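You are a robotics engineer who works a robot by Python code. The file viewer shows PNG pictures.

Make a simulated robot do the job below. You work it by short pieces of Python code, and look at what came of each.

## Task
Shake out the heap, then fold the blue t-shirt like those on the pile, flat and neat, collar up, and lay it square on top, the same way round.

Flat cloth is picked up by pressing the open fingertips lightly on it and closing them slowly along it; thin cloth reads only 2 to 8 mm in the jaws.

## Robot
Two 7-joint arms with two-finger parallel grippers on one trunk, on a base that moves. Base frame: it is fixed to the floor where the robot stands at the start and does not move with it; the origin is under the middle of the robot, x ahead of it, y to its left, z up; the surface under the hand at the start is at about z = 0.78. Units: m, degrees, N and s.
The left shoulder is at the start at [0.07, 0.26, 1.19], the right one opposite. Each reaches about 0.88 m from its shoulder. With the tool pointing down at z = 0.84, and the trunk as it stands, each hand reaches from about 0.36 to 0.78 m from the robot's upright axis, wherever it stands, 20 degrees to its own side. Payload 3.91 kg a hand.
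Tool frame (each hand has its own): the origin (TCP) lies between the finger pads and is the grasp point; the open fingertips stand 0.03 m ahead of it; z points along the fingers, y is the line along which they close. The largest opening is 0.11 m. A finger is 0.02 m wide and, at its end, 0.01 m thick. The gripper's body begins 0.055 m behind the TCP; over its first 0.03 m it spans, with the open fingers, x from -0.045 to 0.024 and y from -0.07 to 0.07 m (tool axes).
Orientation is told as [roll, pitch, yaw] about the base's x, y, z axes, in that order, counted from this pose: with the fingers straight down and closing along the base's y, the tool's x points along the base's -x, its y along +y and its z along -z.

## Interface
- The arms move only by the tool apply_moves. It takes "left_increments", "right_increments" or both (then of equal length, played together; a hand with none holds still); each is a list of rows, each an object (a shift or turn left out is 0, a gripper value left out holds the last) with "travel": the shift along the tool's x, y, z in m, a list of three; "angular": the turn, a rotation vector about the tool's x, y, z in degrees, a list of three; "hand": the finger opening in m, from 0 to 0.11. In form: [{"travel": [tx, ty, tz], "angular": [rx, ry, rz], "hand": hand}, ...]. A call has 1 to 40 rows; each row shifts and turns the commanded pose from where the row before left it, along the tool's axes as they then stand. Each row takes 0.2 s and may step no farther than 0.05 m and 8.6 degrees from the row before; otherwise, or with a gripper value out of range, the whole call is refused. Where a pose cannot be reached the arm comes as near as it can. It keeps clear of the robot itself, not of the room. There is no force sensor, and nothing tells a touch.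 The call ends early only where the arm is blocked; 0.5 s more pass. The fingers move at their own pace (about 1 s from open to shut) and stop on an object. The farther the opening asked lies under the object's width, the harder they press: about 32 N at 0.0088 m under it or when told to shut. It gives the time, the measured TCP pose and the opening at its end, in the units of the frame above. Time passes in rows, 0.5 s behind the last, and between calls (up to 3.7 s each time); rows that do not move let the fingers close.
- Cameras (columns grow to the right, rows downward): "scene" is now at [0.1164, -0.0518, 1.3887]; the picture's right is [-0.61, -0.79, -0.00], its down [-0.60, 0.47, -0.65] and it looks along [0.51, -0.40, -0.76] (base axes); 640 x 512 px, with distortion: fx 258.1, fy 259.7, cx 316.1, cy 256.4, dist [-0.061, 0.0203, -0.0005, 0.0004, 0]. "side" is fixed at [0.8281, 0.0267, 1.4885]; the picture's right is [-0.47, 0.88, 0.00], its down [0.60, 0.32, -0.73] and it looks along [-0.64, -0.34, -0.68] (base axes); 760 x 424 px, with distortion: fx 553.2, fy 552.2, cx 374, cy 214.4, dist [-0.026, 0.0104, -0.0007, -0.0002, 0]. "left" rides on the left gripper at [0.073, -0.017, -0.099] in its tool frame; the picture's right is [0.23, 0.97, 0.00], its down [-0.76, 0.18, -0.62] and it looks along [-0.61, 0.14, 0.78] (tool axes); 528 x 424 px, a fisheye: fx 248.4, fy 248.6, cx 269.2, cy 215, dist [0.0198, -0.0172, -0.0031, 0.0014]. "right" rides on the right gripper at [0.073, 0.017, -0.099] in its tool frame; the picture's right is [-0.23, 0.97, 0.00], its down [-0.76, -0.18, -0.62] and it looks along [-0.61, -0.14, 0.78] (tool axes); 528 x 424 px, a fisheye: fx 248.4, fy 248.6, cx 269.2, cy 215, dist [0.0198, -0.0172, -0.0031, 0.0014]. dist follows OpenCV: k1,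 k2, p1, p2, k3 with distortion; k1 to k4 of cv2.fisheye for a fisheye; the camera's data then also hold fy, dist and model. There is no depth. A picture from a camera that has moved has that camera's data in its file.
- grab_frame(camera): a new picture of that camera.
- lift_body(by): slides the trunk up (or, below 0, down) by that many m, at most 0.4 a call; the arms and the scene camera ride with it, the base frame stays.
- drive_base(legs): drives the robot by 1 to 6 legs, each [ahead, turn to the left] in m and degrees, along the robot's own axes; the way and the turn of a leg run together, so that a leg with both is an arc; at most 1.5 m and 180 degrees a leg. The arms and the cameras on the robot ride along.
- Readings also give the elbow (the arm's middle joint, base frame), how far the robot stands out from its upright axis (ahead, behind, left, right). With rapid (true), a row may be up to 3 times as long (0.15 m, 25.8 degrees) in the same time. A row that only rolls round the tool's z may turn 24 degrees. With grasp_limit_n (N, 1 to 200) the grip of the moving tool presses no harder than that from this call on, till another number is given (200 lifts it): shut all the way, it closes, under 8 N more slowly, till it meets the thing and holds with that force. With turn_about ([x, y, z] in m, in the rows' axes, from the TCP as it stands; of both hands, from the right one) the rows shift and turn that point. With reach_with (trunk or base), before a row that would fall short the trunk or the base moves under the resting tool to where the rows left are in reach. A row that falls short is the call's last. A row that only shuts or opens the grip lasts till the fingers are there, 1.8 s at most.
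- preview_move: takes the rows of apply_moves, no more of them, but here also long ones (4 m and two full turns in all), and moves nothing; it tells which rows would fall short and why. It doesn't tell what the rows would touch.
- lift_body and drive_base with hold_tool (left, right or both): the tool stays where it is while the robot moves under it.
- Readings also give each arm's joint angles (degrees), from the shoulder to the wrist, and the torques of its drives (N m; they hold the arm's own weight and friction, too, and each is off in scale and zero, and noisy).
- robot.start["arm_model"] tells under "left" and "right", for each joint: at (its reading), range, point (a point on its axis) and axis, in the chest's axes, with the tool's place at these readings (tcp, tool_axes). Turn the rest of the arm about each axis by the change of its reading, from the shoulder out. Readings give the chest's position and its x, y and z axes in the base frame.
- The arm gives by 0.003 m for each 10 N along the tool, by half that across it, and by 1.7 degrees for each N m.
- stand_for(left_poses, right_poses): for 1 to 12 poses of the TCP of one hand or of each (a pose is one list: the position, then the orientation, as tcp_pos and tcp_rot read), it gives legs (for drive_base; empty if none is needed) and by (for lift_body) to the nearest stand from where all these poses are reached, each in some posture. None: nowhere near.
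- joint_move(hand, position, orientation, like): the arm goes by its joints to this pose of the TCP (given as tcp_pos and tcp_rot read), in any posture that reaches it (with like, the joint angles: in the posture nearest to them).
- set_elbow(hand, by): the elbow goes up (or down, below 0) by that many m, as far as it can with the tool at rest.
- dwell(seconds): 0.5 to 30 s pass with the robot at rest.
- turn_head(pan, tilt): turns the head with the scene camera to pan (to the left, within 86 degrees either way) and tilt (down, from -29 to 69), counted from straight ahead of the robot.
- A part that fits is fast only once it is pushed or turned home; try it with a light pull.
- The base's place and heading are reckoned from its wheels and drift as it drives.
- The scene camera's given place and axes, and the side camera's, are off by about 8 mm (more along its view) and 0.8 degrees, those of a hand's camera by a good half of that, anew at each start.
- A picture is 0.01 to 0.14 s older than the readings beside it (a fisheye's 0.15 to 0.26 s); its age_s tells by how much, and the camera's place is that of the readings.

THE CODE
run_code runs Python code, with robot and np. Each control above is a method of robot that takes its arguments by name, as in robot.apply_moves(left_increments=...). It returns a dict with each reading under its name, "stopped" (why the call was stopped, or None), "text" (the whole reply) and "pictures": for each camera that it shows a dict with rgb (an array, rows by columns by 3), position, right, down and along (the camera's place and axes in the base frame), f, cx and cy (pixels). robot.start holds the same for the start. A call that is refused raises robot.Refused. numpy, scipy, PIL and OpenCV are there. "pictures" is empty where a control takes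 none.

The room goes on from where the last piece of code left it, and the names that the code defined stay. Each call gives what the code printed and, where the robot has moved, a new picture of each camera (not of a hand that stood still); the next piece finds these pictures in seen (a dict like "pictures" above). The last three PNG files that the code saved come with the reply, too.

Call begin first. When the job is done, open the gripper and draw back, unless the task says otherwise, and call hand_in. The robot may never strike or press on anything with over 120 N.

Request:
begin()

```text
The code runs in /workdir/runs/start0.
time_s: 0.0
left_tcp_pos: [0.3166, -0.0212, 1.1437]
left_tcp_rot: [0.0, -0.1, 0.1]
left_grip_width: 0.11
left_joint angles: [132.1, -0.7, -87.2, 118.4, -68.4, 37.1, -142.5]
left_joint torques: [16.63, 5.4, 4.42, -3.34, 0.18, 0.04, -0.01]
left_elbow: [0.3483, 0.226, 1.4456]
right_tcp_pos: [0.3448, -0.4923, 1.0633]
right_tcp_rot: [0.0, 0.0, 0.0]
right_grip_width: 0.1101
right_joint angles: [-6.4, 130.4, -3.2, 126.8, -55.8, 25.0, 135.8]
right_joint torques: [11.54, 14.2, 6.34, -2.57, -0.07, 0.14, -0.06]
right_elbow: [0.13, -0.5474, 1.4287]
trunk travel left (down, up): [-0.7, 0.24]
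robot x, y, heading: [-0.0012, 0.0019, 0.3]
stands out: [0.432, 0.284, 0.323, 0.632]
chest position: [0.0009, 0.0004, 1.1903]
chest axes: [[1.0, 0.0, -0.0001], [0.0, 1.0, 0.0002], [0.0001, -0.0002, 1.0]]
head pan, tilt: [-37.8, 49.8]
at 0 s; pictures: scene, right, left, side
```

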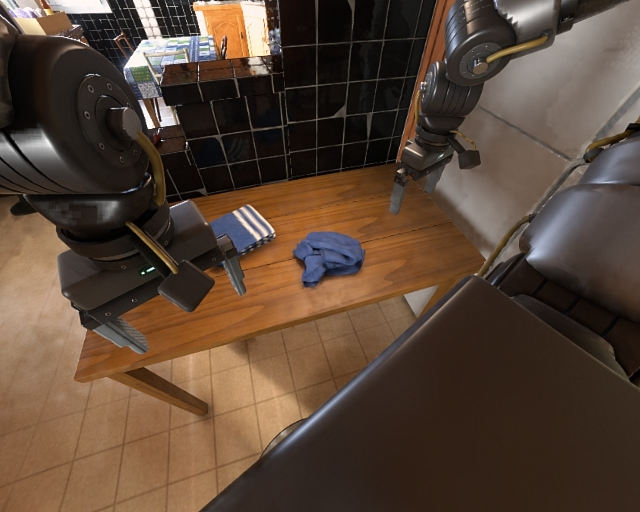

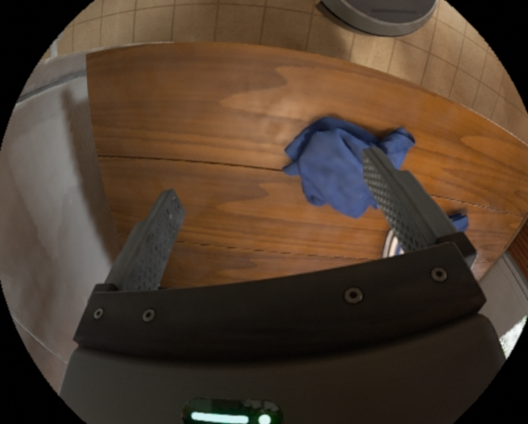

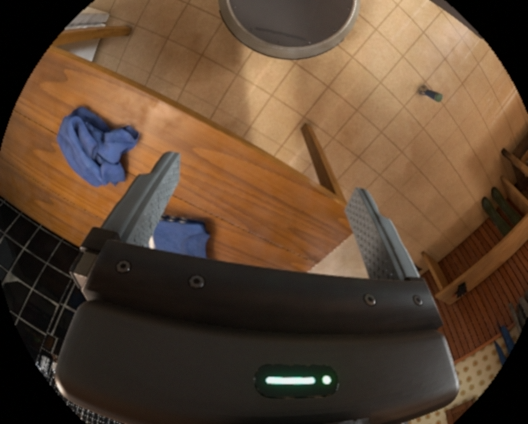

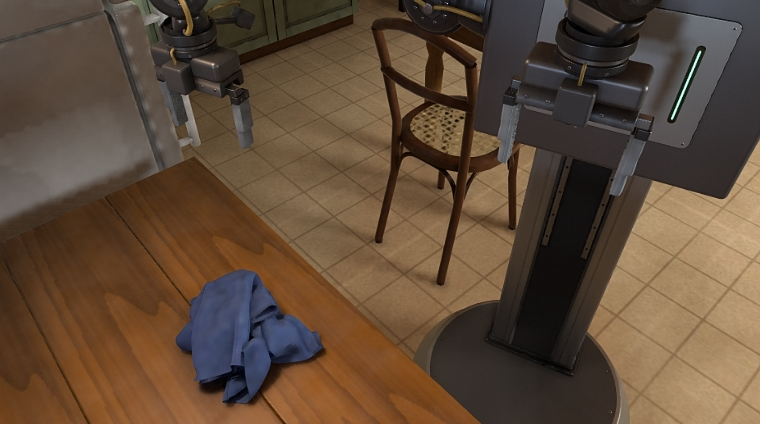

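```python
import os, time
print(os.getcwd())
for k,v in robot.start.items():
    if k=='pictures':
        for c,p in v.items():
            print(c,{kk:(vv if kk!='rgb' else vv.shape) for kk,vv in p.items()})
    elif k!='text': print(k,v)
```

```text
/workdir/runs/start0
stopped None
time_s 0.0
left_tcp_pos [0.3166, -0.0212, 1.1437]
left_tcp_rot [0.0, -0.1, 0.1]
left_grip_width 0.11
left_joint angles [132.1, -0.7, -87.2, 118.4, -68.4, 37.1, -142.5]
left_joint torques [16.63, 5.4, 4.42, -3.34, 0.18, 0.04, -0.01]
left_elbow [0.3483, 0.226, 1.4456]
right_tcp_pos [0.3448, -0.4923, 1.0633]
right_tcp_rot [0.0, 0.0, 0.0]
right_grip_width 0.1101
right_joint angles [-6.4, 130.4, -3.2, 126.8, -55.8, 25.0, 135.8]
right_joint torques [11.54, 14.2, 6.34, -2.57, -0.07, 0.14, -0.06]
right_elbow [0.13, -0.5474, 1.4287]
trunk travel left (down, up) [-0.7, 0.24]
robot x, y, heading [-0.0012, 0.0019, 0.3]
stands out [0.432, 0.284, 0.323, 0.632]
chest position [0.0009, 0.0004, 1.1903]
chest axes [[1.0, 0.0, -0.0001], [0.0, 1.0, 0.0002], [0.0001, -0.0002, 1.0]]
head pan, tilt [-37.8, 49.8]
scene {'position': array([ 0.1164, -0.0518,  1.3887]), 'right': array([-6.134e-01, -7.897e-01, -1.000e-04]), 'down': array([-0.6034,  0.4688, -0.645 ]), 'along': array([ 0.5095, -0.3956, -0.7642]), 'f': 258.1, 'cx': 316.1, 'cy': 256.4, 'fy': 259.7, 'dist': array([-0.061 ,  0.0203, -0.0005,  0.0004,  0.    ]), 'model': 'radial', 'age_s': 0.023, 'rgb': (512, 640, 3)}
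right {'position': array([ 0.272 , -0.476 ,  1.1624]), 'right': array([2.260e-01, 9.741e-01, 4.000e-04]), 'down': array([ 0.7619, -0.1771,  0.623 ]), 'along': array([ 0.6069, -0.1404, -0.7823]), 'f': 248.4, 'cx': 269.2, 'cy': 215.0, 'fy': 248.6, 'dist': array([ 0.0198, -0.0172, -0.0031,  0.0014]), 'model': 'fisheye', 'age_s': 0.217, 'rgb': (424, 528, 3)}
left {'position': array([ 0.242 , -0.0402,  1.2397]), 'right': array([-0.2271,  0.9738,  0.0017]), 'down': array([0.7609, 0.1764, 0.6244]), 'along': array([ 0.6078,  0.1431, -0.7811]), 'f': 248.4, 'cx': 269.2, 'cy': 215.0, 'fy': 248.6, 'dist': array([ 0.0198, -0.0172, -0.0031,  0.0014]), 'model': 'fisheye', 'age_s': 0.205, 'rgb': (424, 528, 3)}
side {'position': array([0.8281, 0.0267, 1.4885]), 'right': array([-0.4701,  0.8826,  0.    ]), 'down': array([ 0.603 ,  0.3212, -0.7302]), 'along': array([-0.6445, -0.3433, -0.6832]), 'f': 553.2, 'cx': 374.0, 'cy': 214.4, 'fy': 552.2, 'dist': array([-0.026 ,  0.0104, -0.0007, -0.0002,  0.    ]), 'model': 'radial', 'age_s': 0.046, 'rgb': (424, 760, 3)}
arm_model {'left': {'at': [132.09, -0.69, -87.22, 118.37, -68.39, 37.08, -142.5], 'range': [[-66.0, 170.0], [-23.0, 147.0], [-147.0, 147.0], [2.0, 144.0], [-84.0, 84.0], [-115.0, 115.0], [-172.0, 172.0]], 'point': [[0.0699, 0.1881, 0.0], [0.0699, 0.2604, 0.0], [0.1541, 0.2591, 0.0761], [0.3493, 0.225, 0.2546], [0.2787, 0.0073, 0.2051], [0.3158, -0.0211, 0.1433], [0.3158, -0.0212, 0.0883]], 'axis': [[0.0, -1.0, 0.0002], [-0.6704, 0.0002, 0.742], [-0.7419, 0.0118, -0.6704], [0.6692, -0.0487, -0.7415], [-0.6331, 0.4849, -0.6033], [0.6081, 0.7939, 0.0], [-0.0003, 0.0002, 1.0]], 'slides': [False, False, False, False, False, False, False], 'tcp': [0.3159, -0.0212, -0.0467], 'tool_axes': [[-1.0, -0.0009, -0.0003], [-0.0009, 1.0, -0.0002],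 [0.0003, -0.0002, -1.0]]}, 'right': {'at': [-6.44, 130.39, -3.22, 126.76, -55.81, 25.04, 135.76], 'range': [[-66.0, 170.0], [-23.0, 147.0], [-147.0, 147.0], [2.0, 144.0], [-84.0, 84.0], [-115.0, 115.0], [-172.0, 172.0]], 'point': [[0.0699, -0.1875, 0.0001], [0.0699, -0.2599, 0.0001], [0.0781, -0.3463, 0.0733], [0.1279, -0.5492, 0.2391], [0.3216, -0.4698, 0.1341], [0.3451, -0.4927, 0.0638], [0.3451, -0.4927, 0.0088]], 'axis': [[0.0, -1.0, 0.0002], [-0.9937, 0.0, 0.112], [0.0726, -0.7615, 0.6441], [0.141, 0.6471, 0.7492], [0.649, -0.6319, 0.4237], [0.6976, 0.7164, -0.0001], [0.0002, -0.0003, -1.0]], 'slides': [False, False, False, False, False, False, False], 'tcp': [0.3451, -0.4928, -0.1262], 'tool_axes': [[-1.0, 0.0, -0.0002], [0.0, 1.0, -0.0003], [0.0002, -0.0003, -1.0]]}}
at 0 s; pictures: none, as the robot has not moved
```

```python
import cv2
from PIL import Image, ImageDraw
from scipy.spatial.transform import Rotation as Rot
def proj(p,P):
    P=np.asarray(P,float); sh=P.shape[:-1]; P=P.reshape(-1,3)
    R=np.array([p['right'],p['down'],p['along']],float)
    Q=(P-np.array(p['position']))@R.T
    d=np.array(p['dist'],float)
    if p['model']=='fisheye':
        r=np.hypot(Q[:,0],Q[:,1])+1e-12; th=np.arctan2(r,Q[:,2])
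        td=th*(1+d[0]*th**2+d[1]*th**4+d[2]*th**6+d[3]*th**8)
        x=Q[:,0]/r*td; y=Q[:,1]/r*td
        bad=th>1.35
    else:
        z=np.maximum(Q[:,2],1e-6); a=Q[:,0]/z;b=Q[:,1]/z;r2=a*a+b*b
        k=1+d[0]*r2+d[1]*r2**2+d[4]*r2**3
        x=a*k+2*d[2]*a*b+d[3]*(r2+2*a*a); y=b*k+d[2]*(r2+2*b*b)+2*d[3]*a*b
        bad=(Q[:,2]<0.01)|(r2>4)
    uv=np.stack([p['f']*x+p['cx'],p['fy']*y+p['cy']],-1); uv[bad]=-1e4
    return uv.reshape(sh+(2,))
def ray(p,u,v):
    K=np.array([[p['f'],0,p['cx']],[0,p['fy'],p['cy']],[0,0,1.]])
    pts=np.array([[[u,v]]],float)
    if p['model']=='fisheye': a=cv2.fisheye.undistortPoints(pts,K,np.array(p['dist'],float))[0,0]
    else: a=cv2.undistortPoints(pts,K,np.array(p['dist'],float))[0,0]
    d=a[0]*np.array(p['right'])+a[1]*np.array(p['down'])+np.array(p['along'])
    return d/np.linalg.norm(d)
def bp(p,u,v,z=0.78):
    d=ray(p,u,v); o=np.array(p['position']); return o+d*(z-o[2])/d[2]
def tri(obs):
    A=np.zeros((3,3));b=np.zeros(3)
    for p,u,v in obs:
        d=ray(p,u,v);M=np.eye(3)-np.outer(d,d);A+=M;b+=M@np.array(p['position'])
    X=np.linalg.solve(A,b)
    return X,[np.round(proj(p,X)-[u,v],1) for p,u,v in obs]
def ortho(p,xr=(0.1,1.1),yr=(-0.9,0.4),z=0.78,res=0.0015,grid=0.1,name=None):
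    xs=np.arange(xr[1],xr[0],-res); ys=np.arange(yr[1],yr[0],-res)
    Y,X=np.meshgrid(ys,xs)
    uv=proj(p,np.stack([X,Y,np.full_like(X,z)],-1)).astype(np.float32)
    im=cv2.remap(np.ascontiguousarray(p['rgb']),uv[...,0],uv[...,1],cv2.INTER_CUBIC)
    if grid:
        ov=im.copy()
        for x in np.arange(np.ceil(xr[0]/grid)*grid,xr[1],grid):
            r=int(round((xr[1]-x)/res)); cv2.line(ov,(0,r),(im.shape[1],r),(255,255,255),1)
        for y in np.arange(np.ceil(yr[0]/grid)*grid,yr[1],grid):
            c=int(round((yr[1]-y)/res)); cv2.line(ov,(c,0),(c,im.shape[0]),(255,255,255),1)
        im=cv2.addWeighted(im,0.75,ov,0.25,0)
        for x in np.arange(np.ceil(xr[0]/grid)*grid,xr[1],grid):
            r=int(round((xr[1]-x)/res)); cv2.putText(im,'%.2f'%x,(2,r-2),0,0.4,(255,255,0),1)
        for y in np.arange(np.ceil(yr[0]/grid)*grid,yr[1],grid):
            c=int(round((yr[1]-y)/res)); cv2.putText(im,'%.2f'%y,(c+2,12),0,0.4,(0,255,255),1)
    if name: Image.fromarray(im).save(name)
    return im
def crop(p,box,s=3,name='crop.png',gain=1.0):
    im=Image.fromarray(np.clip(p['rgb']*gain,0,255).astype(np.uint8)).crop(box); im=im.resize((int(im.width*s),int(im.height*s)),Image.LANCZOS); im.save(name)
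S0=robot.start['pictures']
ortho(S0['scene'],name='a.png'); ortho(S0['side'],name='b.png'); crop(S0['scene'],(180,180,400,310),4,'c.png')
```

```text
at 0 s; pictures: a.png, b.png, c.png
```

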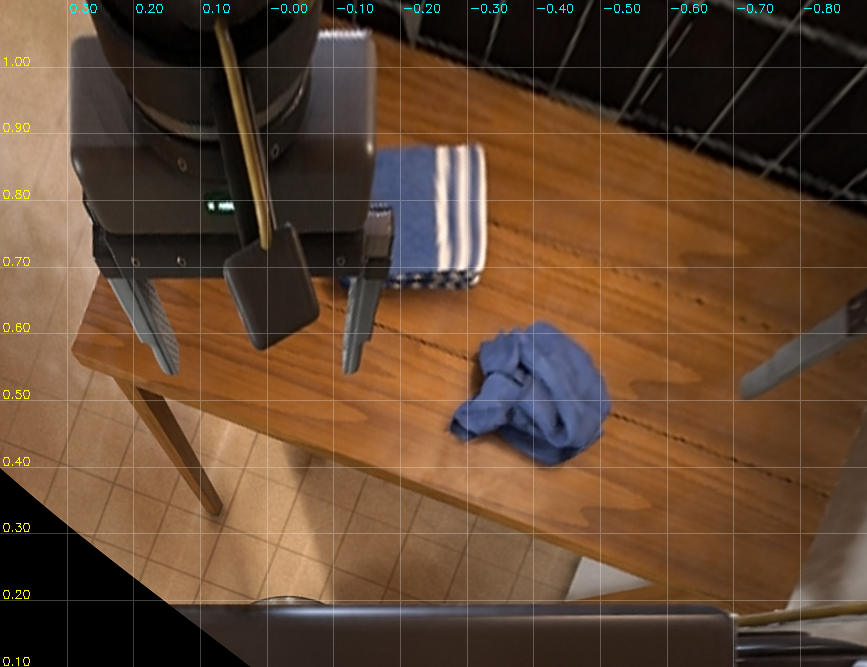

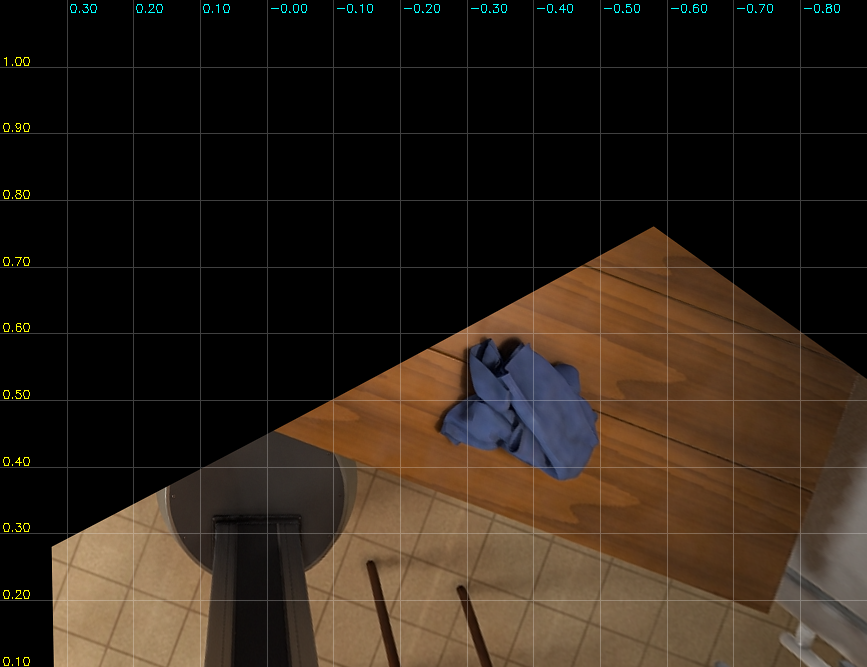

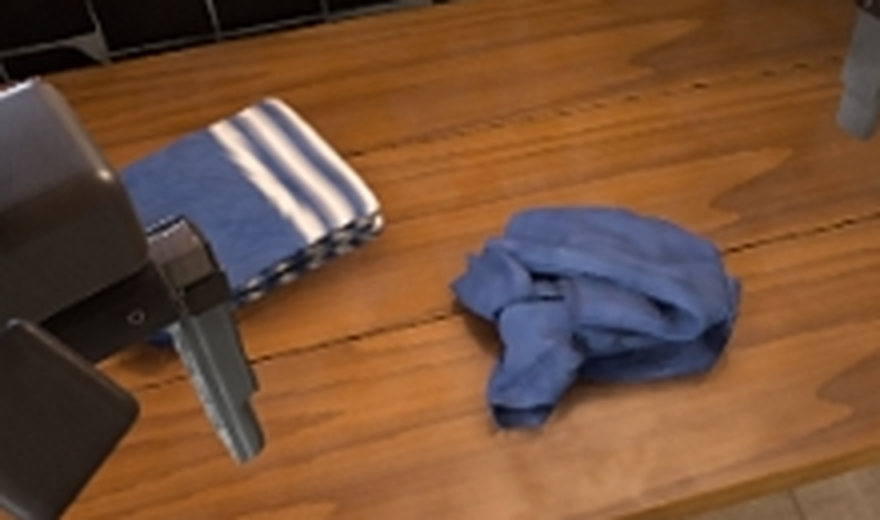

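```python
R0=np.diag([-1.,1,-1])
def Rm(rpy): return Rot.from_euler('xyz',rpy,degrees=True).as_matrix()@R0
def rpy(R): return Rot.from_matrix(R@R0.T).as_euler('xyz',degrees=True)
st=dict(robot.start)
def upd(r):
    global st
    for k,v in r.items():
        if k not in('pictures','text'): st[k]=v
    if r.get('stopped'): print('STOPPED:',r['stopped'])
    return r
def pose(h): return np.array(st[h+'_tcp_pos'],float),Rm(st[h+'_tcp_rot'])
def show():
    for h in('left','right'): print(h,st[h+'_tcp_pos'],st[h+'_tcp_rot'],st[h+'_grip_width'],'q',st[h+'_joint angles'])
    print('t',st['time_s'],'base',st['robot x, y, heading'],'chest',st['chest position'])
def rows_from(p,R,path):
    rows=[]
    for (p2,R2,g) in path:
        row={'travel':[float(x) for x in R.T@(p2-p)],'angular':[float(x) for x in Rot.from_matrix(R.T@R2).as_rotvec(degrees=True)]}
        if g is not None: row['hand']=float(g)
        rows.append(row); p,R=p2,R2
    return rows
def asR(r,cur): 
    if r is None: return cur
    r=np.asarray(r,float); return r if r.shape==(3,3) else Rm(r)
def plan(wps,step=0.035,astep=7.5):
    # wps: list of dict(left=(pos,rot,grip), right=(...), n=optional, step=optional)
    hs=[h for h in('left','right') if any(h in w for w in wps)]
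    cur={h:pose(h) for h in hs}; paths={h:[] for h in hs}
    for w in wps:
        tg={};n=1
        for h in hs:
            t=list(w.get(h,(None,)))+[None,None]
            p2=cur[h][0] if t[0] is None else np.array(t[0],float); R2=asR(t[1],cur[h][1])
            rv=Rot.from_matrix(cur[h][1].T@R2).as_rotvec(); tg[h]=(p2,R2,t[2],rv)
            n=max(n,int(np.ceil(np.linalg.norm(p2-cur[h][0])/w.get('step',step)-1e-6)),int(np.ceil(np.degrees(np.linalg.norm(rv))/w.get('astep',astep)-1e-6)))
        n=max(n,w.get('n',1))
        for h in hs:
            p2,R2,g,rv=tg[h];p,R=cur[h]
            for i in range(1,n+1): paths[h].append((p+(p2-p)*i/n,R@Rot.from_rotvec(rv*i/n).as_matrix(),g))
            cur[h]=(p2,R2)
    return paths
def run_paths(paths,**kw):
    rows={h:rows_from(*pose(h),paths[h]) for h in paths}
    n=len(next(iter(rows.values()))); r=None
    for i in range(0,n,40):
        r=upd(robot.apply_moves(**{h+'_increments':rows[h][i:i+40] for h in rows},**kw))
        if r.get('stopped'): break
    for h in paths:
        e=np.linalg.norm(pose(h)[0]-paths[h][-1][0]); a=np.degrees(Rot.from_matrix(pose(h)[1].T@paths[h][-1][1]).magnitude())
        if e>0.004 or a>2: print('  off',h,np.round(pose(h)[0]-paths[h][-1][0],4),round(a,1))
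    return r
def go(*wps,step=0.035,astep=7.5,**kw): return run_paths(plan(wps,step,astep),**kw)
def prev(*wps,step=0.035,astep=7.5):
    paths=plan(wps,step,astep); rows={h:rows_from(*pose(h),paths[h]) for h in paths}
    r=robot.preview_move(**{h+'_increments':rows[h][:40] for h in rows}); print(r['text']); return r
def grab(c): 
    return robot.grab_frame(camera=c)['pictures'][c]
r=go(dict(left=([0.40,0.22,1.14],[0,0,0])))
print(r['text'])
```

```text
off left [-0.0027 -0.0118  0.0016] 0.3
time_s: 2.6
left_tcp_pos: [0.3973, 0.2082, 1.1416]
left_tcp_rot: [0.0, 0.0, 0.3]
left_grip_width: 0.11
left_joint angles: [159.9, 17.5, -145.9, 128.5, -33.1, 38.5, -172.7]
left_joint torques: [13.84, -1.09, 2.5, -3.38, 0.02, -0.01, 0.07]
left_elbow: [0.2188, 0.3593, 1.5243]
left hand out of reach, approached as far as the arm can: row 8 (row 8: joint 3, 7 at its end (1 is at the shoulder); short by 0.013 m and 0.0 degrees)
right_tcp_pos: [0.3448, -0.4923, 1.0633]
right_tcp_rot: [0.0, 0.0, 0.0]
right_grip_width: 0.1101
right_joint angles: [-6.4, 130.4, -3.2, 126.8, -55.8, 25.0, 135.8]
right_joint torques: [11.38, 13.97, 6.29, -2.53, -0.1, 0.11, -0.09]
right_elbow: [0.13, -0.5474, 1.4287]
left joints allow a turn about the tool's z of: [0.0, -340.0]
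trunk travel left (down, up): [-0.7, 0.24]
robot x, y, heading: [-0.0012, 0.0019, 0.3]
stands out: [0.444, 0.284, 0.431, 0.633]
chest position: [0.0008, 0.0003, 1.1904]
chest axes: [[1.0, 0.0003, 0.0], [-0.0003, 1.0, 0.0003], [0.0, -0.0003, 1.0]]
head pan, tilt: [-37.8, 49.8]
at 3 s; pictures: scene, left, side
```

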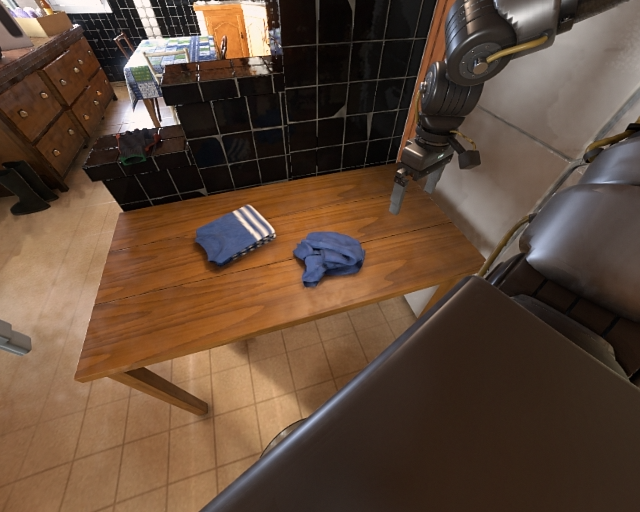

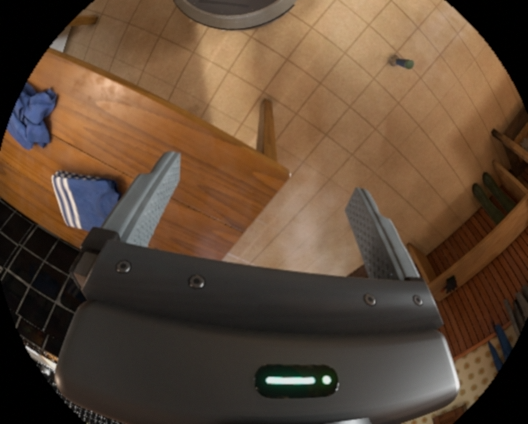

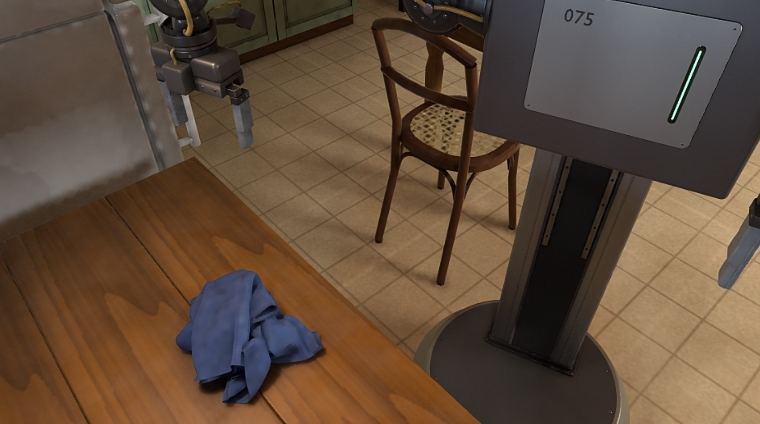

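```python
ortho(seen['scene'],xr=(0.1,1.3),yr=(-0.9,0.5),name='a.png'); crop(seen['scene'],(180,190,300,280),7,'c.png')
ims=[]
for pan,tilt in[(-80,45),(0,45),(75,45),(-20,5)]:
    r=upd(robot.turn_head(pan=pan,tilt=tilt)); ims.append(r['pictures']['scene']['rgb'])
Image.fromarray(np.vstack([np.hstack(ims[:2]),np.hstack(ims[2:])])).save('b.png')
r=upd(robot.turn_head(pan=-20,tilt=50))
```

```text
Traceback (most recent call last):
  File "code4", line 5, in <module>
    r=upd(robot.turn_head(pan=pan,tilt=tilt)); ims.append(r['pictures']['scene']['rgb'])
                                                          ~~~~~~~~~~~~~^^^^^^^^^
KeyError: 'scene'
at 4 s; pictures: scene, side, a.png, c.png
```

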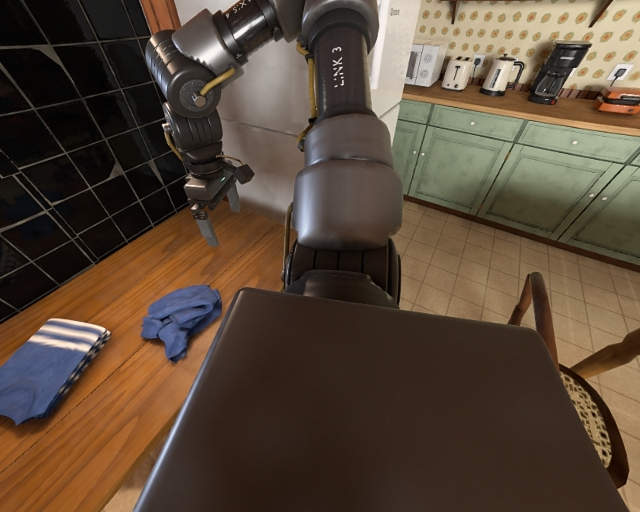

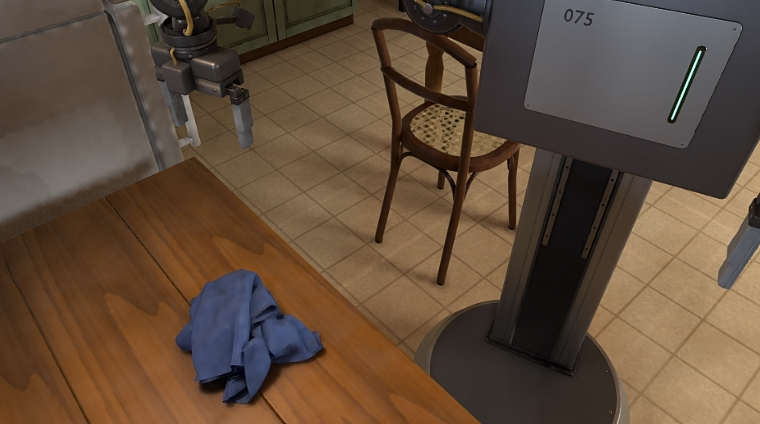

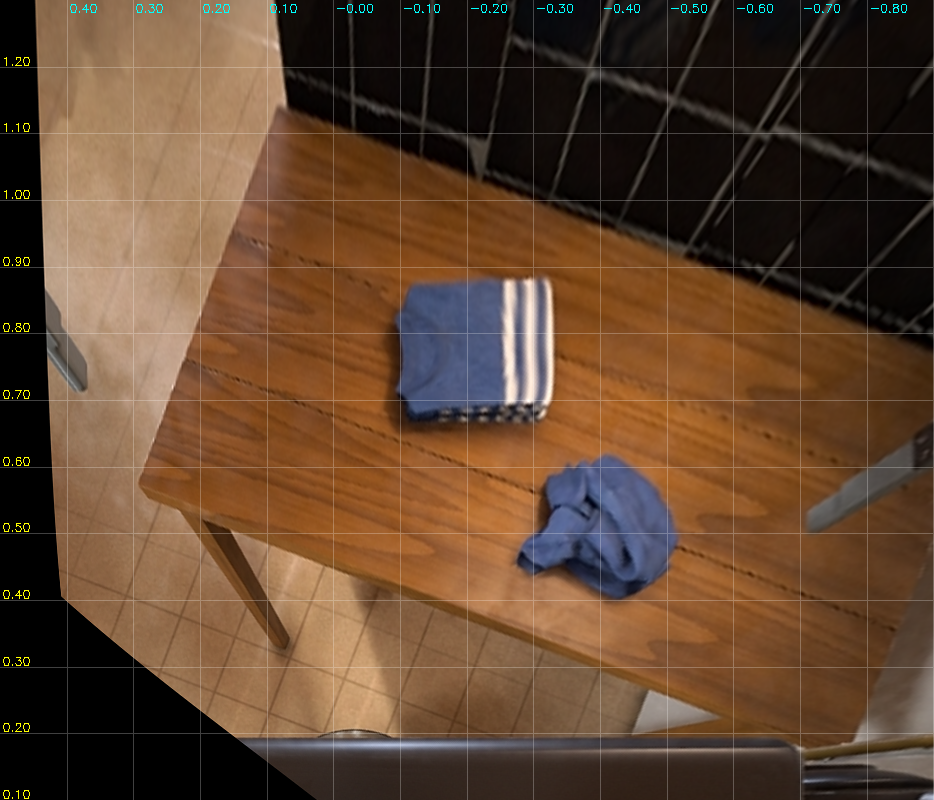

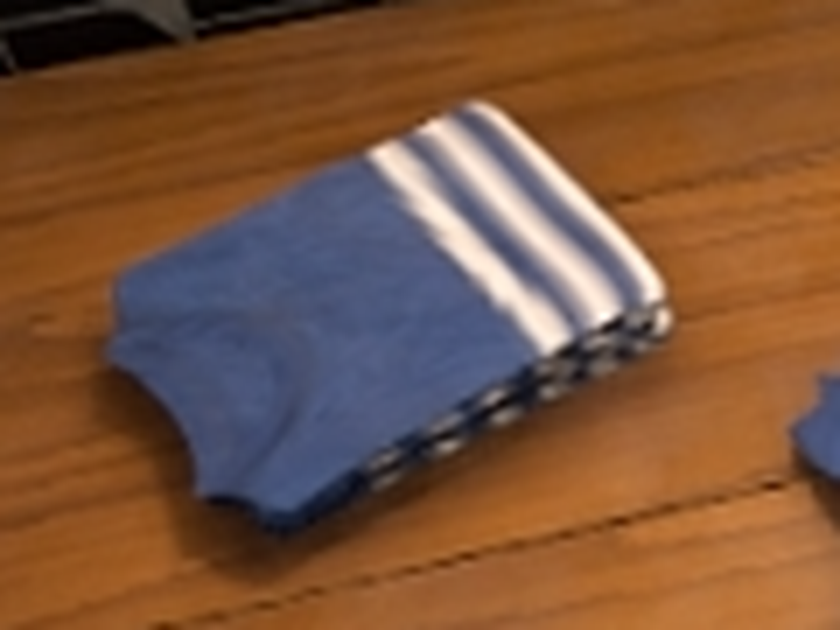

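```python
ims=[]
for pan,tilt in[(-45,10),(0,50),(70,45),(10,5)]:
    r=upd(robot.turn_head(pan=pan,tilt=tilt)); ims.append(grab('scene')['rgb'])
Image.fromarray(np.vstack([np.hstack(ims[:2]),np.hstack(ims[2:])])).save('b.png')
r=upd(robot.turn_head(pan=-20,tilt=50))
for uv in[(378,241),(440,283),(513,231),(441,187)]: print(bp(S0['side'],*uv,z=0))
print(bp(S0['side'],473,60,z=0.88),bp(S0['side'],375,22,z=0.88))
print('corner',tri([(S0['side'],193,157),(S0['right'],86,54)]))
```

```text
[-0.45416664 -0.63933474  0.        ]
[-3.75069775e-01 -3.53960051e-01 -2.22044605e-16]
[-7.43616084e-01 -2.08516278e-01  2.22044605e-16]
[-0.85464362 -0.55377575  0.        ]
[-0.31341953 -0.32288509  0.88      ] [-0.38825775 -0.61825177  0.88      ]
corner (array([ 0.15419196, -0.78740705,  0.7487269 ]), [array([-0.8, -0.3]), array([ 0.7, -0.7])])
at 12 s; pictures: scene, side, b.png
```

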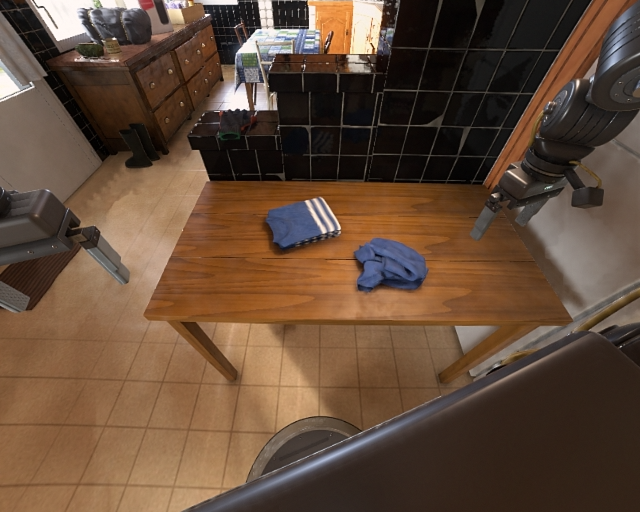

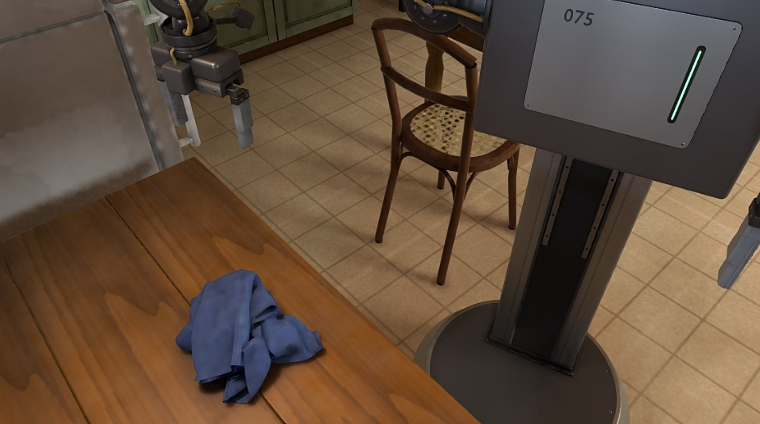

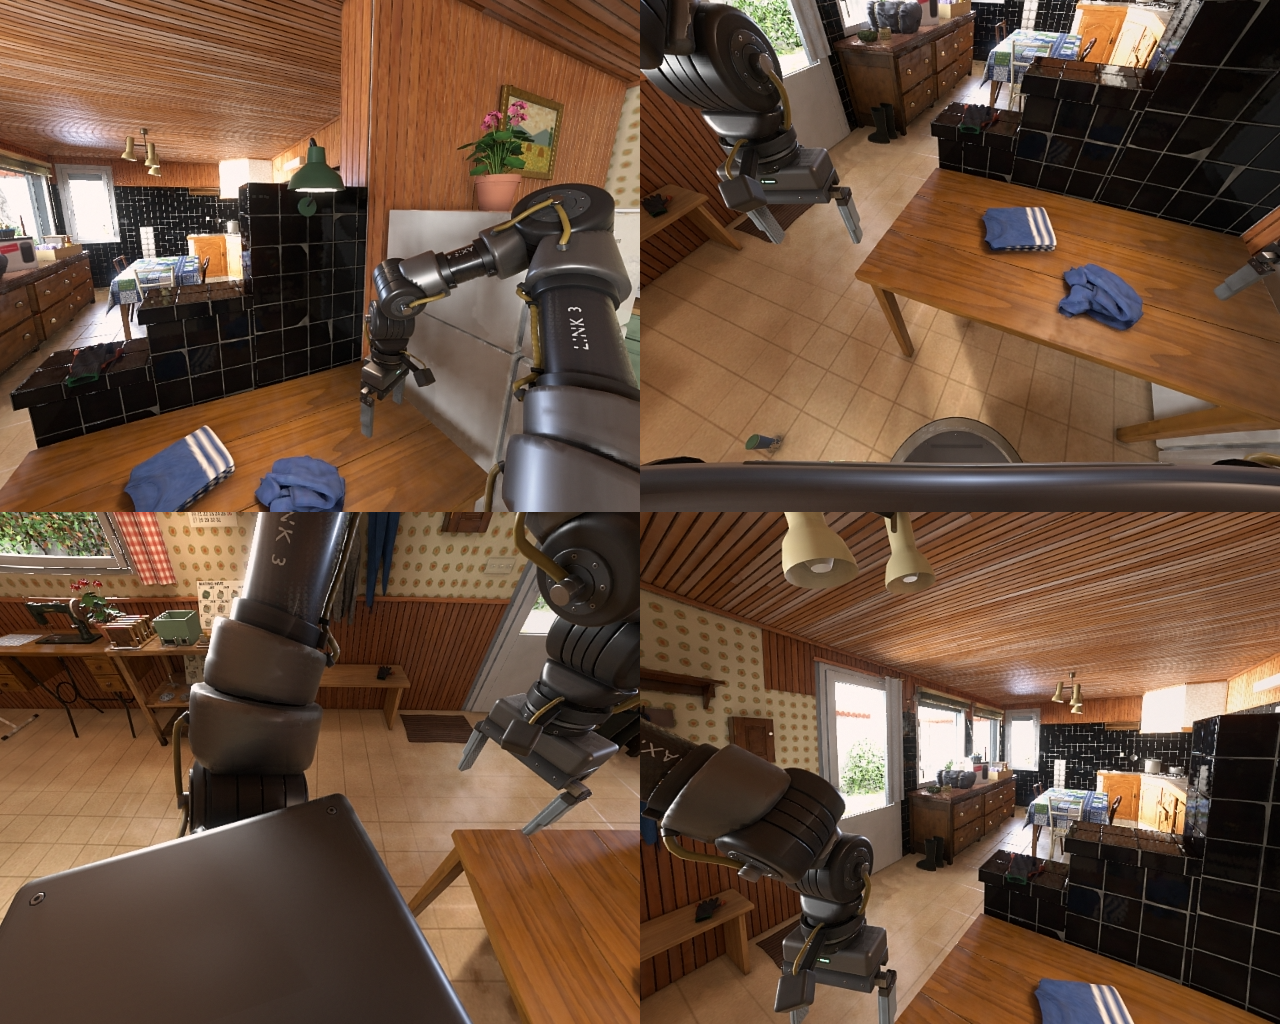

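```python
from scipy.optimize import least_squares
AM=robot.start['arm_model']
def chest():
    return np.array(st['chest position']),np.array(st['chest axes']).T
def fk(h,q,C=None):
    m=AM[h]; R=np.eye(3); t=np.zeros(3); pts=[]
    for i in range(7):
        p=np.array(m['point'][i]); a=np.array(m['axis'][i]); a=a/np.linalg.norm(a)
        pts.append(R@p+t)
        Ri=Rot.from_rotvec(a*np.radians(q[i]-m['at'][i])).as_matrix()
        t=R@(p-Ri@p)+t; R=R@Ri
    tcp=R@np.array(m['tcp'])+t; Rt=R@np.array(m['tool_axes']).T
    cp,cR=chest() if C is None else C
    return cR@tcp+cp,cR@Rt,np.array(pts)@cR.T+cp
def ik(h,p,R,q0,C=None,w=0.02):
    lo,hi=np.array(AM[h]['range']).T; mid=(lo+hi)/2; half=(hi-lo)/2
    def f(q):
        a,b,_=fk(h,q,C)
        return np.r_[(a-p)*10,Rot.from_matrix(b.T@R).as_rotvec()*2,w*((q-mid)/half)**3]
    s=least_squares(f,np.clip(q0,lo+1,hi-1),bounds=(lo,hi)); a,b,pts=fk(h,s.x,C)
    return s.x,np.linalg.norm(a-p),np.degrees(Rot.from_matrix(b.T@R).magnitude()),pts,np.max(abs((s.x-mid)/half))
for h in('left','right'):
    a,b,pts=fk(h,st[h+'_joint angles']); print(a,rpy(b),pts[3])
rng=np.random.default_rng(0)
np.set_printoptions(precision=3,suppress=True,linewidth=150)
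C=(np.array([0,0,1.25]),np.eye(3))
for h,s in(('left',1),('right',-1)):
  for P in([0.5,0.15*s,0.82],[0.5,0.15*s,1.2]):
    sols=[]
    for i in range(12):
        lo,hi=np.array(AM[h]['range']).T
        q,e,a,pts,mx=ik(h,np.array(P),Rm([0,0,0]),rng.uniform(lo,hi),C)
        if e<0.003 and not any(np.abs(q-x).max()<10 for x in sols): sols.append(q); print(h,P,q.round(0),round(mx,2),pts[3])
```

```text
[0.3971606  0.20922335 1.14174771] [ 0.13487449 -0.00579065  0.25886815] [0.22065441 0.35816517 1.52541032]
[ 0.34609689 -0.49215051  1.06432351] [-0.03570213 -0.07007578  0.00822434] [ 0.12866426 -0.54867433  1.42953101]
left [0.5, 0.15, 0.82] [  81.   19. -110.   91.  -68.   -9.  162.] 0.94 [0.431 0.353 1.179]
left [0.5, 0.15, 1.2] [ 134.   17. -118.  102.  -69.   38.  172.] 1.0 [0.345 0.346 1.497]
right [0.5, -0.15, 0.82] [  81.   19. -110.   91.  -67.   -9.  162.] 0.94 [ 0.431 -0.353  1.179]
right [0.5, -0.15, 1.2] [ 134.   17. -118.  102.  -69.   38.  172.] 1.0 [ 0.345 -0.346  1.497]
at 12 s; pictures: none, as the robot has not moved
```

```python
def jm(h,p,rot,like=None):
    R=asR(rot,None); p=np.array(p,float)
    if like is None:
        q,e,a,pts,mx=ik(h,p,R,np.array([80,25,-100,90,-50,0,60.])); like=q
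        print(h,'ik',q.round(0),round(e,4),round(mx,2),'elbow',pts[3])
    r=upd(robot.joint_move(hand=h,position=[float(x) for x in p],orientation=[float(x) for x in rpy(R)],like=[float(x) for x in like])); return r
r=jm('left',[0.48,0.2,1.08],[0,0,-90]); show()
r=jm('right',[0.48,-0.25,1.08],[0,0,90]); show()
print(r['text'])
```

```text
left ik [ 131.   25. -121.  114.  -65.   29.   85.] 0.0 0.82 elbow [0.349 0.399 1.409]
left [0.4803, 0.1996, 1.0806] [0.1, -0.1, -90.1] 0.11 q [130.8, 25.5, -120.9, 113.6, -64.8, 28.7, 84.5]
right [0.3448, -0.4921, 1.0633] [0.0, 0.0, 0.0] 0.1101 q [-6.5, 130.3, -3.2, 126.8, -55.8, 24.9, 135.8]
t 17.1 base [-0.0012, 0.0019, 0.3] chest [-0.0006, 0.0008, 1.19]
right ik [ 132.   32. -124.  114.  -67.   28.   78.] 0.0 0.84 elbow [ 0.329 -0.436  1.403]
left [0.4804, 0.2009, 1.0786] [0.1, -0.1, -90.1] 0.11 q [130.7, 25.5, -120.8, 113.5, -65.0, 28.8, 84.3]
right [0.4819, -0.2495, 1.0793] [0.2, -0.1, 90.1] 0.1101 q [132.7, 31.3, -124.6, 114.0, -66.4, 28.8, 77.4]
t 22.2 base [-0.0012, 0.0019, 0.3] chest [-0.0009, -0.0004, 1.1895]
time_s: 22.2
left_tcp_pos: [0.4804, 0.2009, 1.0786]
left_tcp_rot: [0.1, -0.1, -90.1]
left_grip_width: 0.11
left_joint angles: [130.7, 25.5, -120.8, 113.5, -65.0, 28.8, 84.3]
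left_joint torques: [22.13, -1.73, 4.63, -2.99, 0.06, 0.13, 0.06]
left_elbow: [0.3498, 0.3987, 1.4075]
right_tcp_pos: [0.4819, -0.2495, 1.0793]
right_tcp_rot: [0.2, -0.1, 90.1]
right_grip_width: 0.1101
right_joint angles: [132.7, 31.3, -124.6, 114.0, -66.4, 28.8, 77.4]
right_joint torques: [24.95, -3.53, 7.27, -2.94, 0.02, 0.22, -0.11]
right_elbow: [0.3305, -0.4331, 1.4023]
trunk travel left (down, up): [-0.7, 0.24]
robot x, y, heading: [-0.0012, 0.0019, 0.3]
stands out: [0.551, 0.284, 0.475, 0.513]
chest position: [-0.0009, -0.0004, 1.1895]
chest axes: [[1.0, 0.0, -0.0002], [0.0, 1.0, -0.0001], [0.0002, 0.0001, 1.0]]
head pan, tilt: [-20.0, 50.0]
at 22 s; pictures: scene, right, left, side
```

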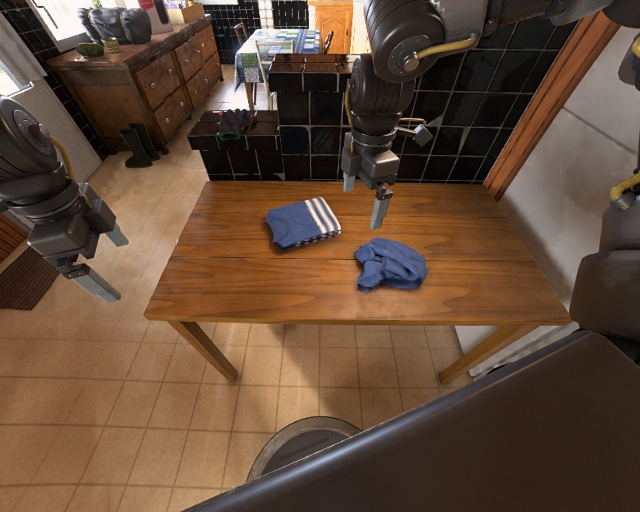

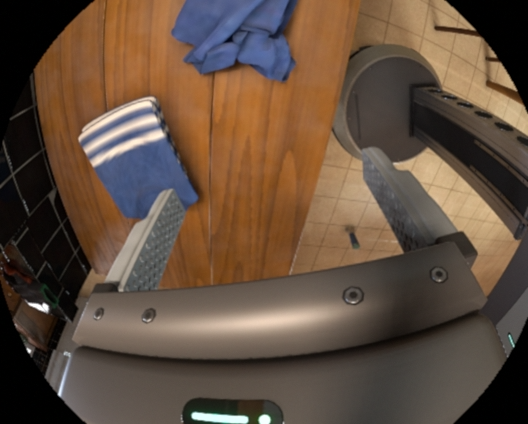

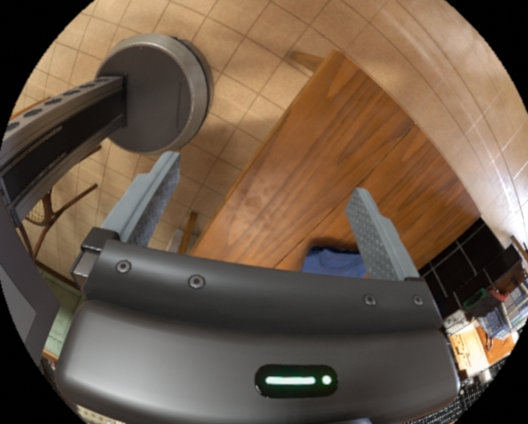

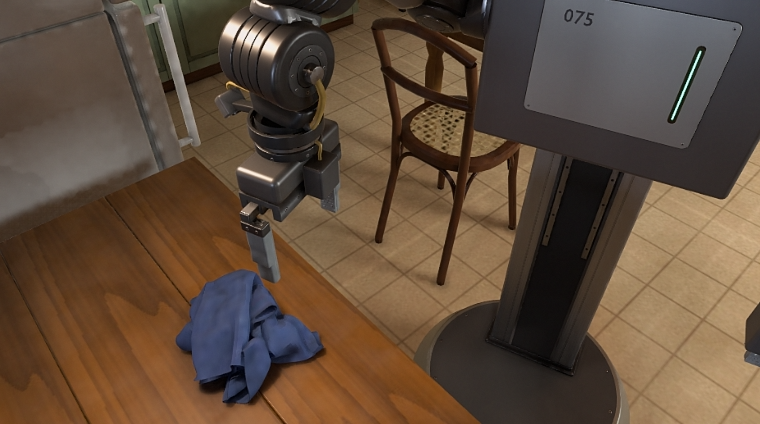

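```python
r=upd(robot.drive_base(legs=[[0,69],[-0.12,0],[0,-89.8],[0.12,0]])); print(r['text'])
r=upd(robot.turn_head(pan=-10,tilt=52))
```

```text
time_s: 31.5
left_tcp_pos: [0.5907, -0.1086, 1.0795]
left_tcp_rot: [0.1, -0.1, -108.2]
left_grip_width: 0.11
left_joint angles: [130.6, 25.6, -120.6, 113.5, -65.1, 28.7, 84.2]
left_joint torques: [21.28, -1.9, 4.75, -2.48, 0.11, 0.16, 0.03]
left_elbow: [0.5256, 0.1243, 1.4074]
right_tcp_pos: [0.4511, -0.5371, 1.0789]
right_tcp_rot: [0.2, 0.0, 72.0]
right_grip_width: 0.1101
right_joint angles: [132.5, 31.3, -124.3, 114.1, -66.6, 28.5, 77.6]
right_joint torques: [24.56, -3.52, 7.33, -2.84, -0.13, 0.27, -0.09]
right_elbow: [0.2493, -0.6637, 1.4031]
trunk travel left (down, up): [-0.7, 0.24]
robot x, y, heading: [0.07, -0.149, -18.1]
stands out: [0.552, 0.284, 0.475, 0.513]
chest position: [0.0731, -0.15, 1.1899]
chest axes: [[0.9506, -0.3105, -0.0017], [0.3105, 0.9506, -0.0001], [0.0017, -0.0005, 1.0]]
head pan, tilt: [-20.0, 50.0]
at 33 s; pictures: scene, right, left, side
```

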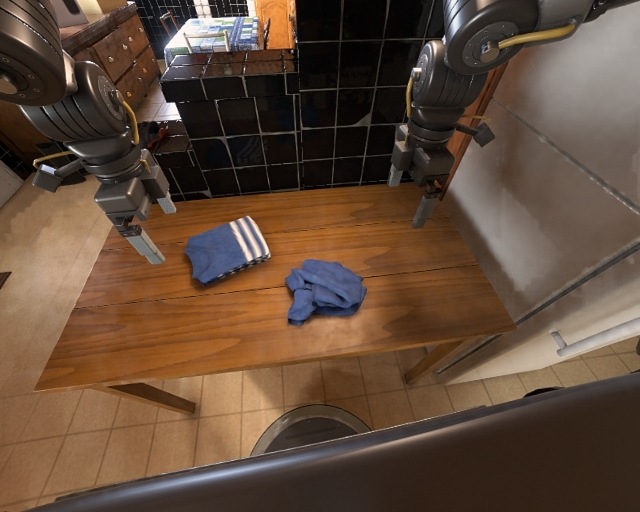

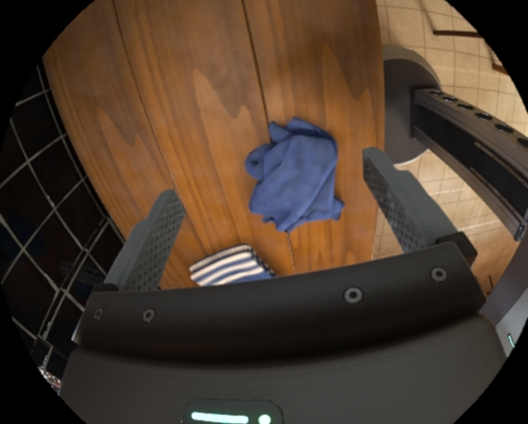

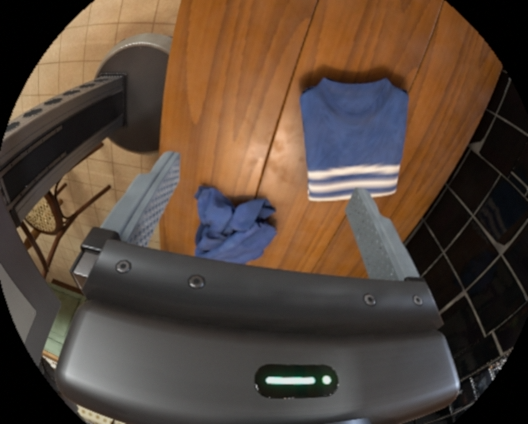

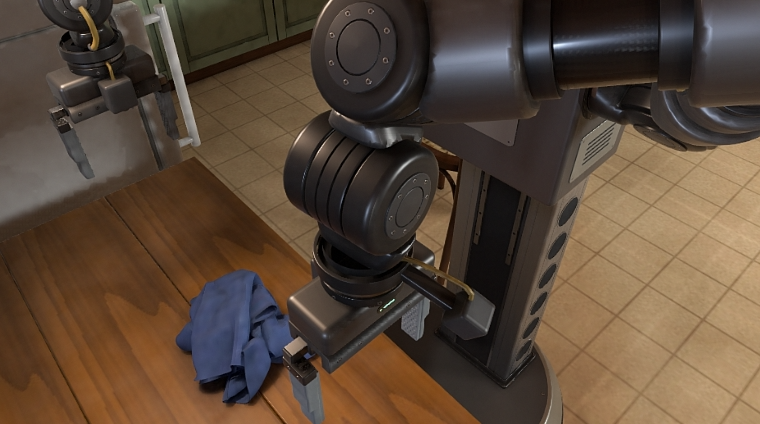

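```python
TA=-20.5
RT=Rot.from_euler('z',TA,degrees=True).as_matrix()   # table->base
def T(p):
    q=dict(p)
    if q.get('T'): return q
    for k in('position','right','down','along'): q[k]=RT.T@np.array(p[k],float)
    q['T']=True; return q
def pose(h): return RT.T@np.array(st[h+'_tcp_pos'],float),RT.T@Rm(st[h+'_tcp_rot'])
def chest(): return RT.T@np.array(st['chest position']),RT.T@np.array(st['chest axes']).T
def grab(c): return T(robot.grab_frame(camera=c)['pictures'][c])
def show():
    for h in('left','right'):
        p,R=pose(h); print(h,p.round(4),rpy(R).round(1),'w',st[h+'_grip_width'],'q',st[h+'_joint angles'],'elb',RT.T@np.array(st[h+'_elbow']))
    print('t',st['time_s'],'chest',chest()[0],'head',st['robot x, y, heading'][2]-TA)
def jm(h,p,rot,like=None,q0=None):
    R=asR(rot,None); p=np.array(p,float)
    if like is None:
        q,e,a,pts,mx=ik(h,p,R,np.array([80,25,-100,90,-50,0,60.]) if q0 is None else np.array(q0,float)); like=q
        print(h,'ik',q.round(0),round(e,4),round(mx,2),'elbow',pts[3])
    return upd(robot.joint_move(hand=h,position=[float(x) for x in RT@p],orientation=[float(x) for x in rpy(RT@R)],like=[float(x) for x in like]))
P1={c:T(seen[c]) for c in seen}
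show()
kw=dict(xr=(0.35,1.15),yr=(-0.8,0.55))
ortho(P1['scene'],name='a.png',**kw);ortho(P1['left'],name='b.png',**kw);ortho(P1['right'],name='c.png',**kw)
```

```text
left [0.59  0.105 1.08 ] [  0.2  -0.1 -87.7] w 0.11 q [130.7, 25.6, -120.6, 113.5, -65.2, 28.7, 84.2] elb [0.451 0.301 1.409]
right [ 0.61  -0.343  1.08 ] [ 0.1  0.  92.5] w 0.1101 q [132.5, 31.3, -124.3, 114.1, -66.6, 28.5, 77.6] elb [ 0.468 -0.537  1.405]
t 32.6 chest [ 0.119 -0.114  1.189] head 2.3999999999999986
at 33 s; pictures: a.png, b.png, c.png
```

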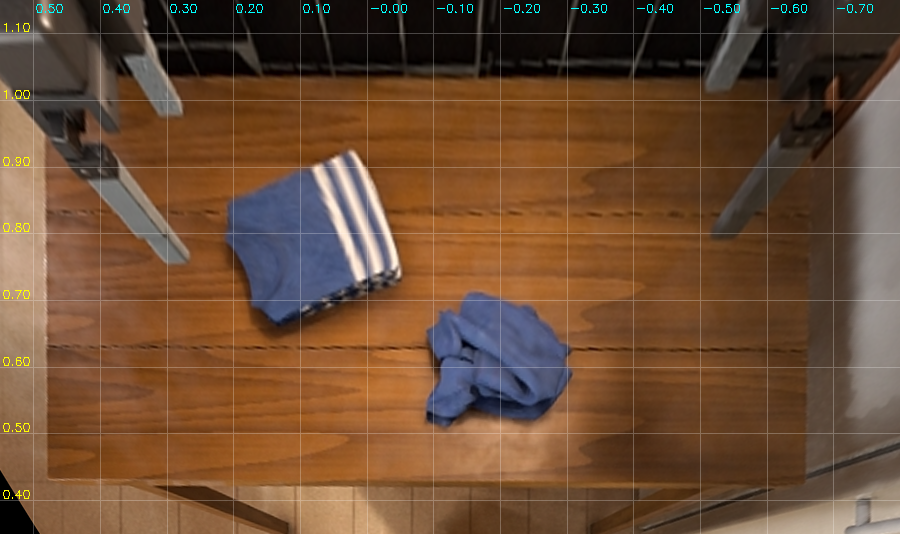

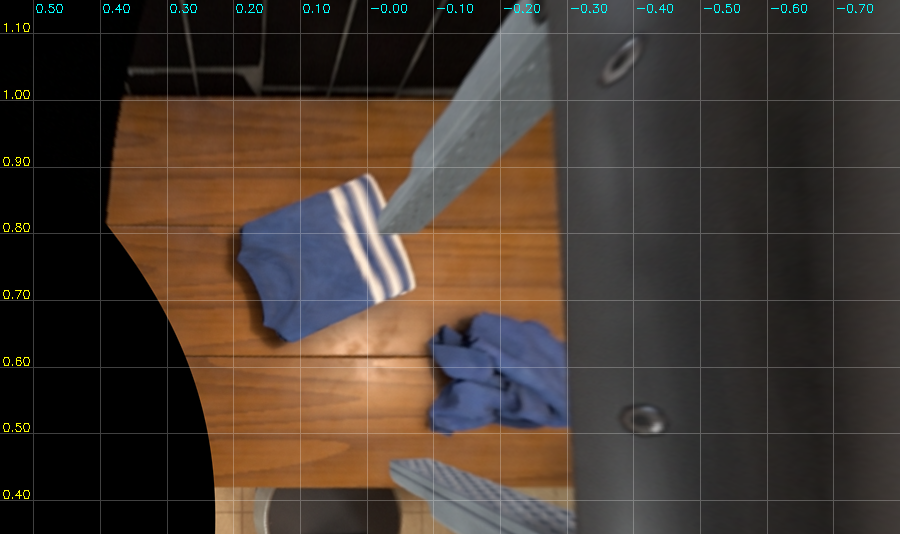

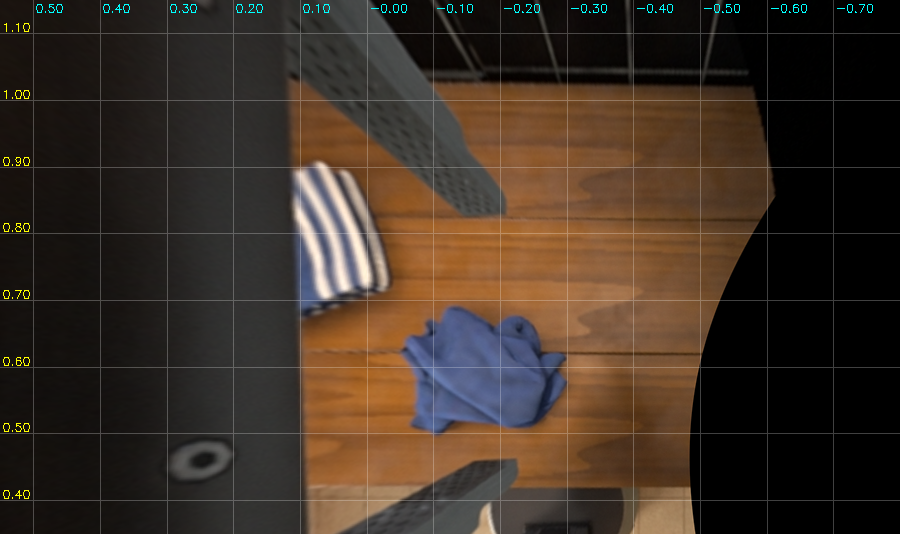

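```python
r=go(dict(left=([0.74,0.12,0.95],[0,0,-70]),right=([0.55,-0.40,1.08],None)))
PA=grab('left'); crop(PA,(100,0,480,300),2.6,'a.png',1.3)
r=go(dict(left=([0.62,0.04,0.90],[0,-25,10]),astep=6)) if False else None
show()
```

```text
left [0.739 0.117 0.95 ] [  0.    0.1 -69.9] w 0.11 q [107.9, 14.4, -126.8, 73.0, -63.7, 25.7, 76.6] elb [0.534 0.234 1.288]
right [ 0.55  -0.401  1.08 ] [-0.  -0.1 92.4] w 0.1101 q [137.7, 42.9, -124.9, 128.0, -69.6, 26.4, 79.2] elb [ 0.421 -0.599  1.399]
t 34.4 chest [ 0.119 -0.116  1.192] head 2.3999999999999986
at 34 s; pictures: scene, right, left, side, a.png
```

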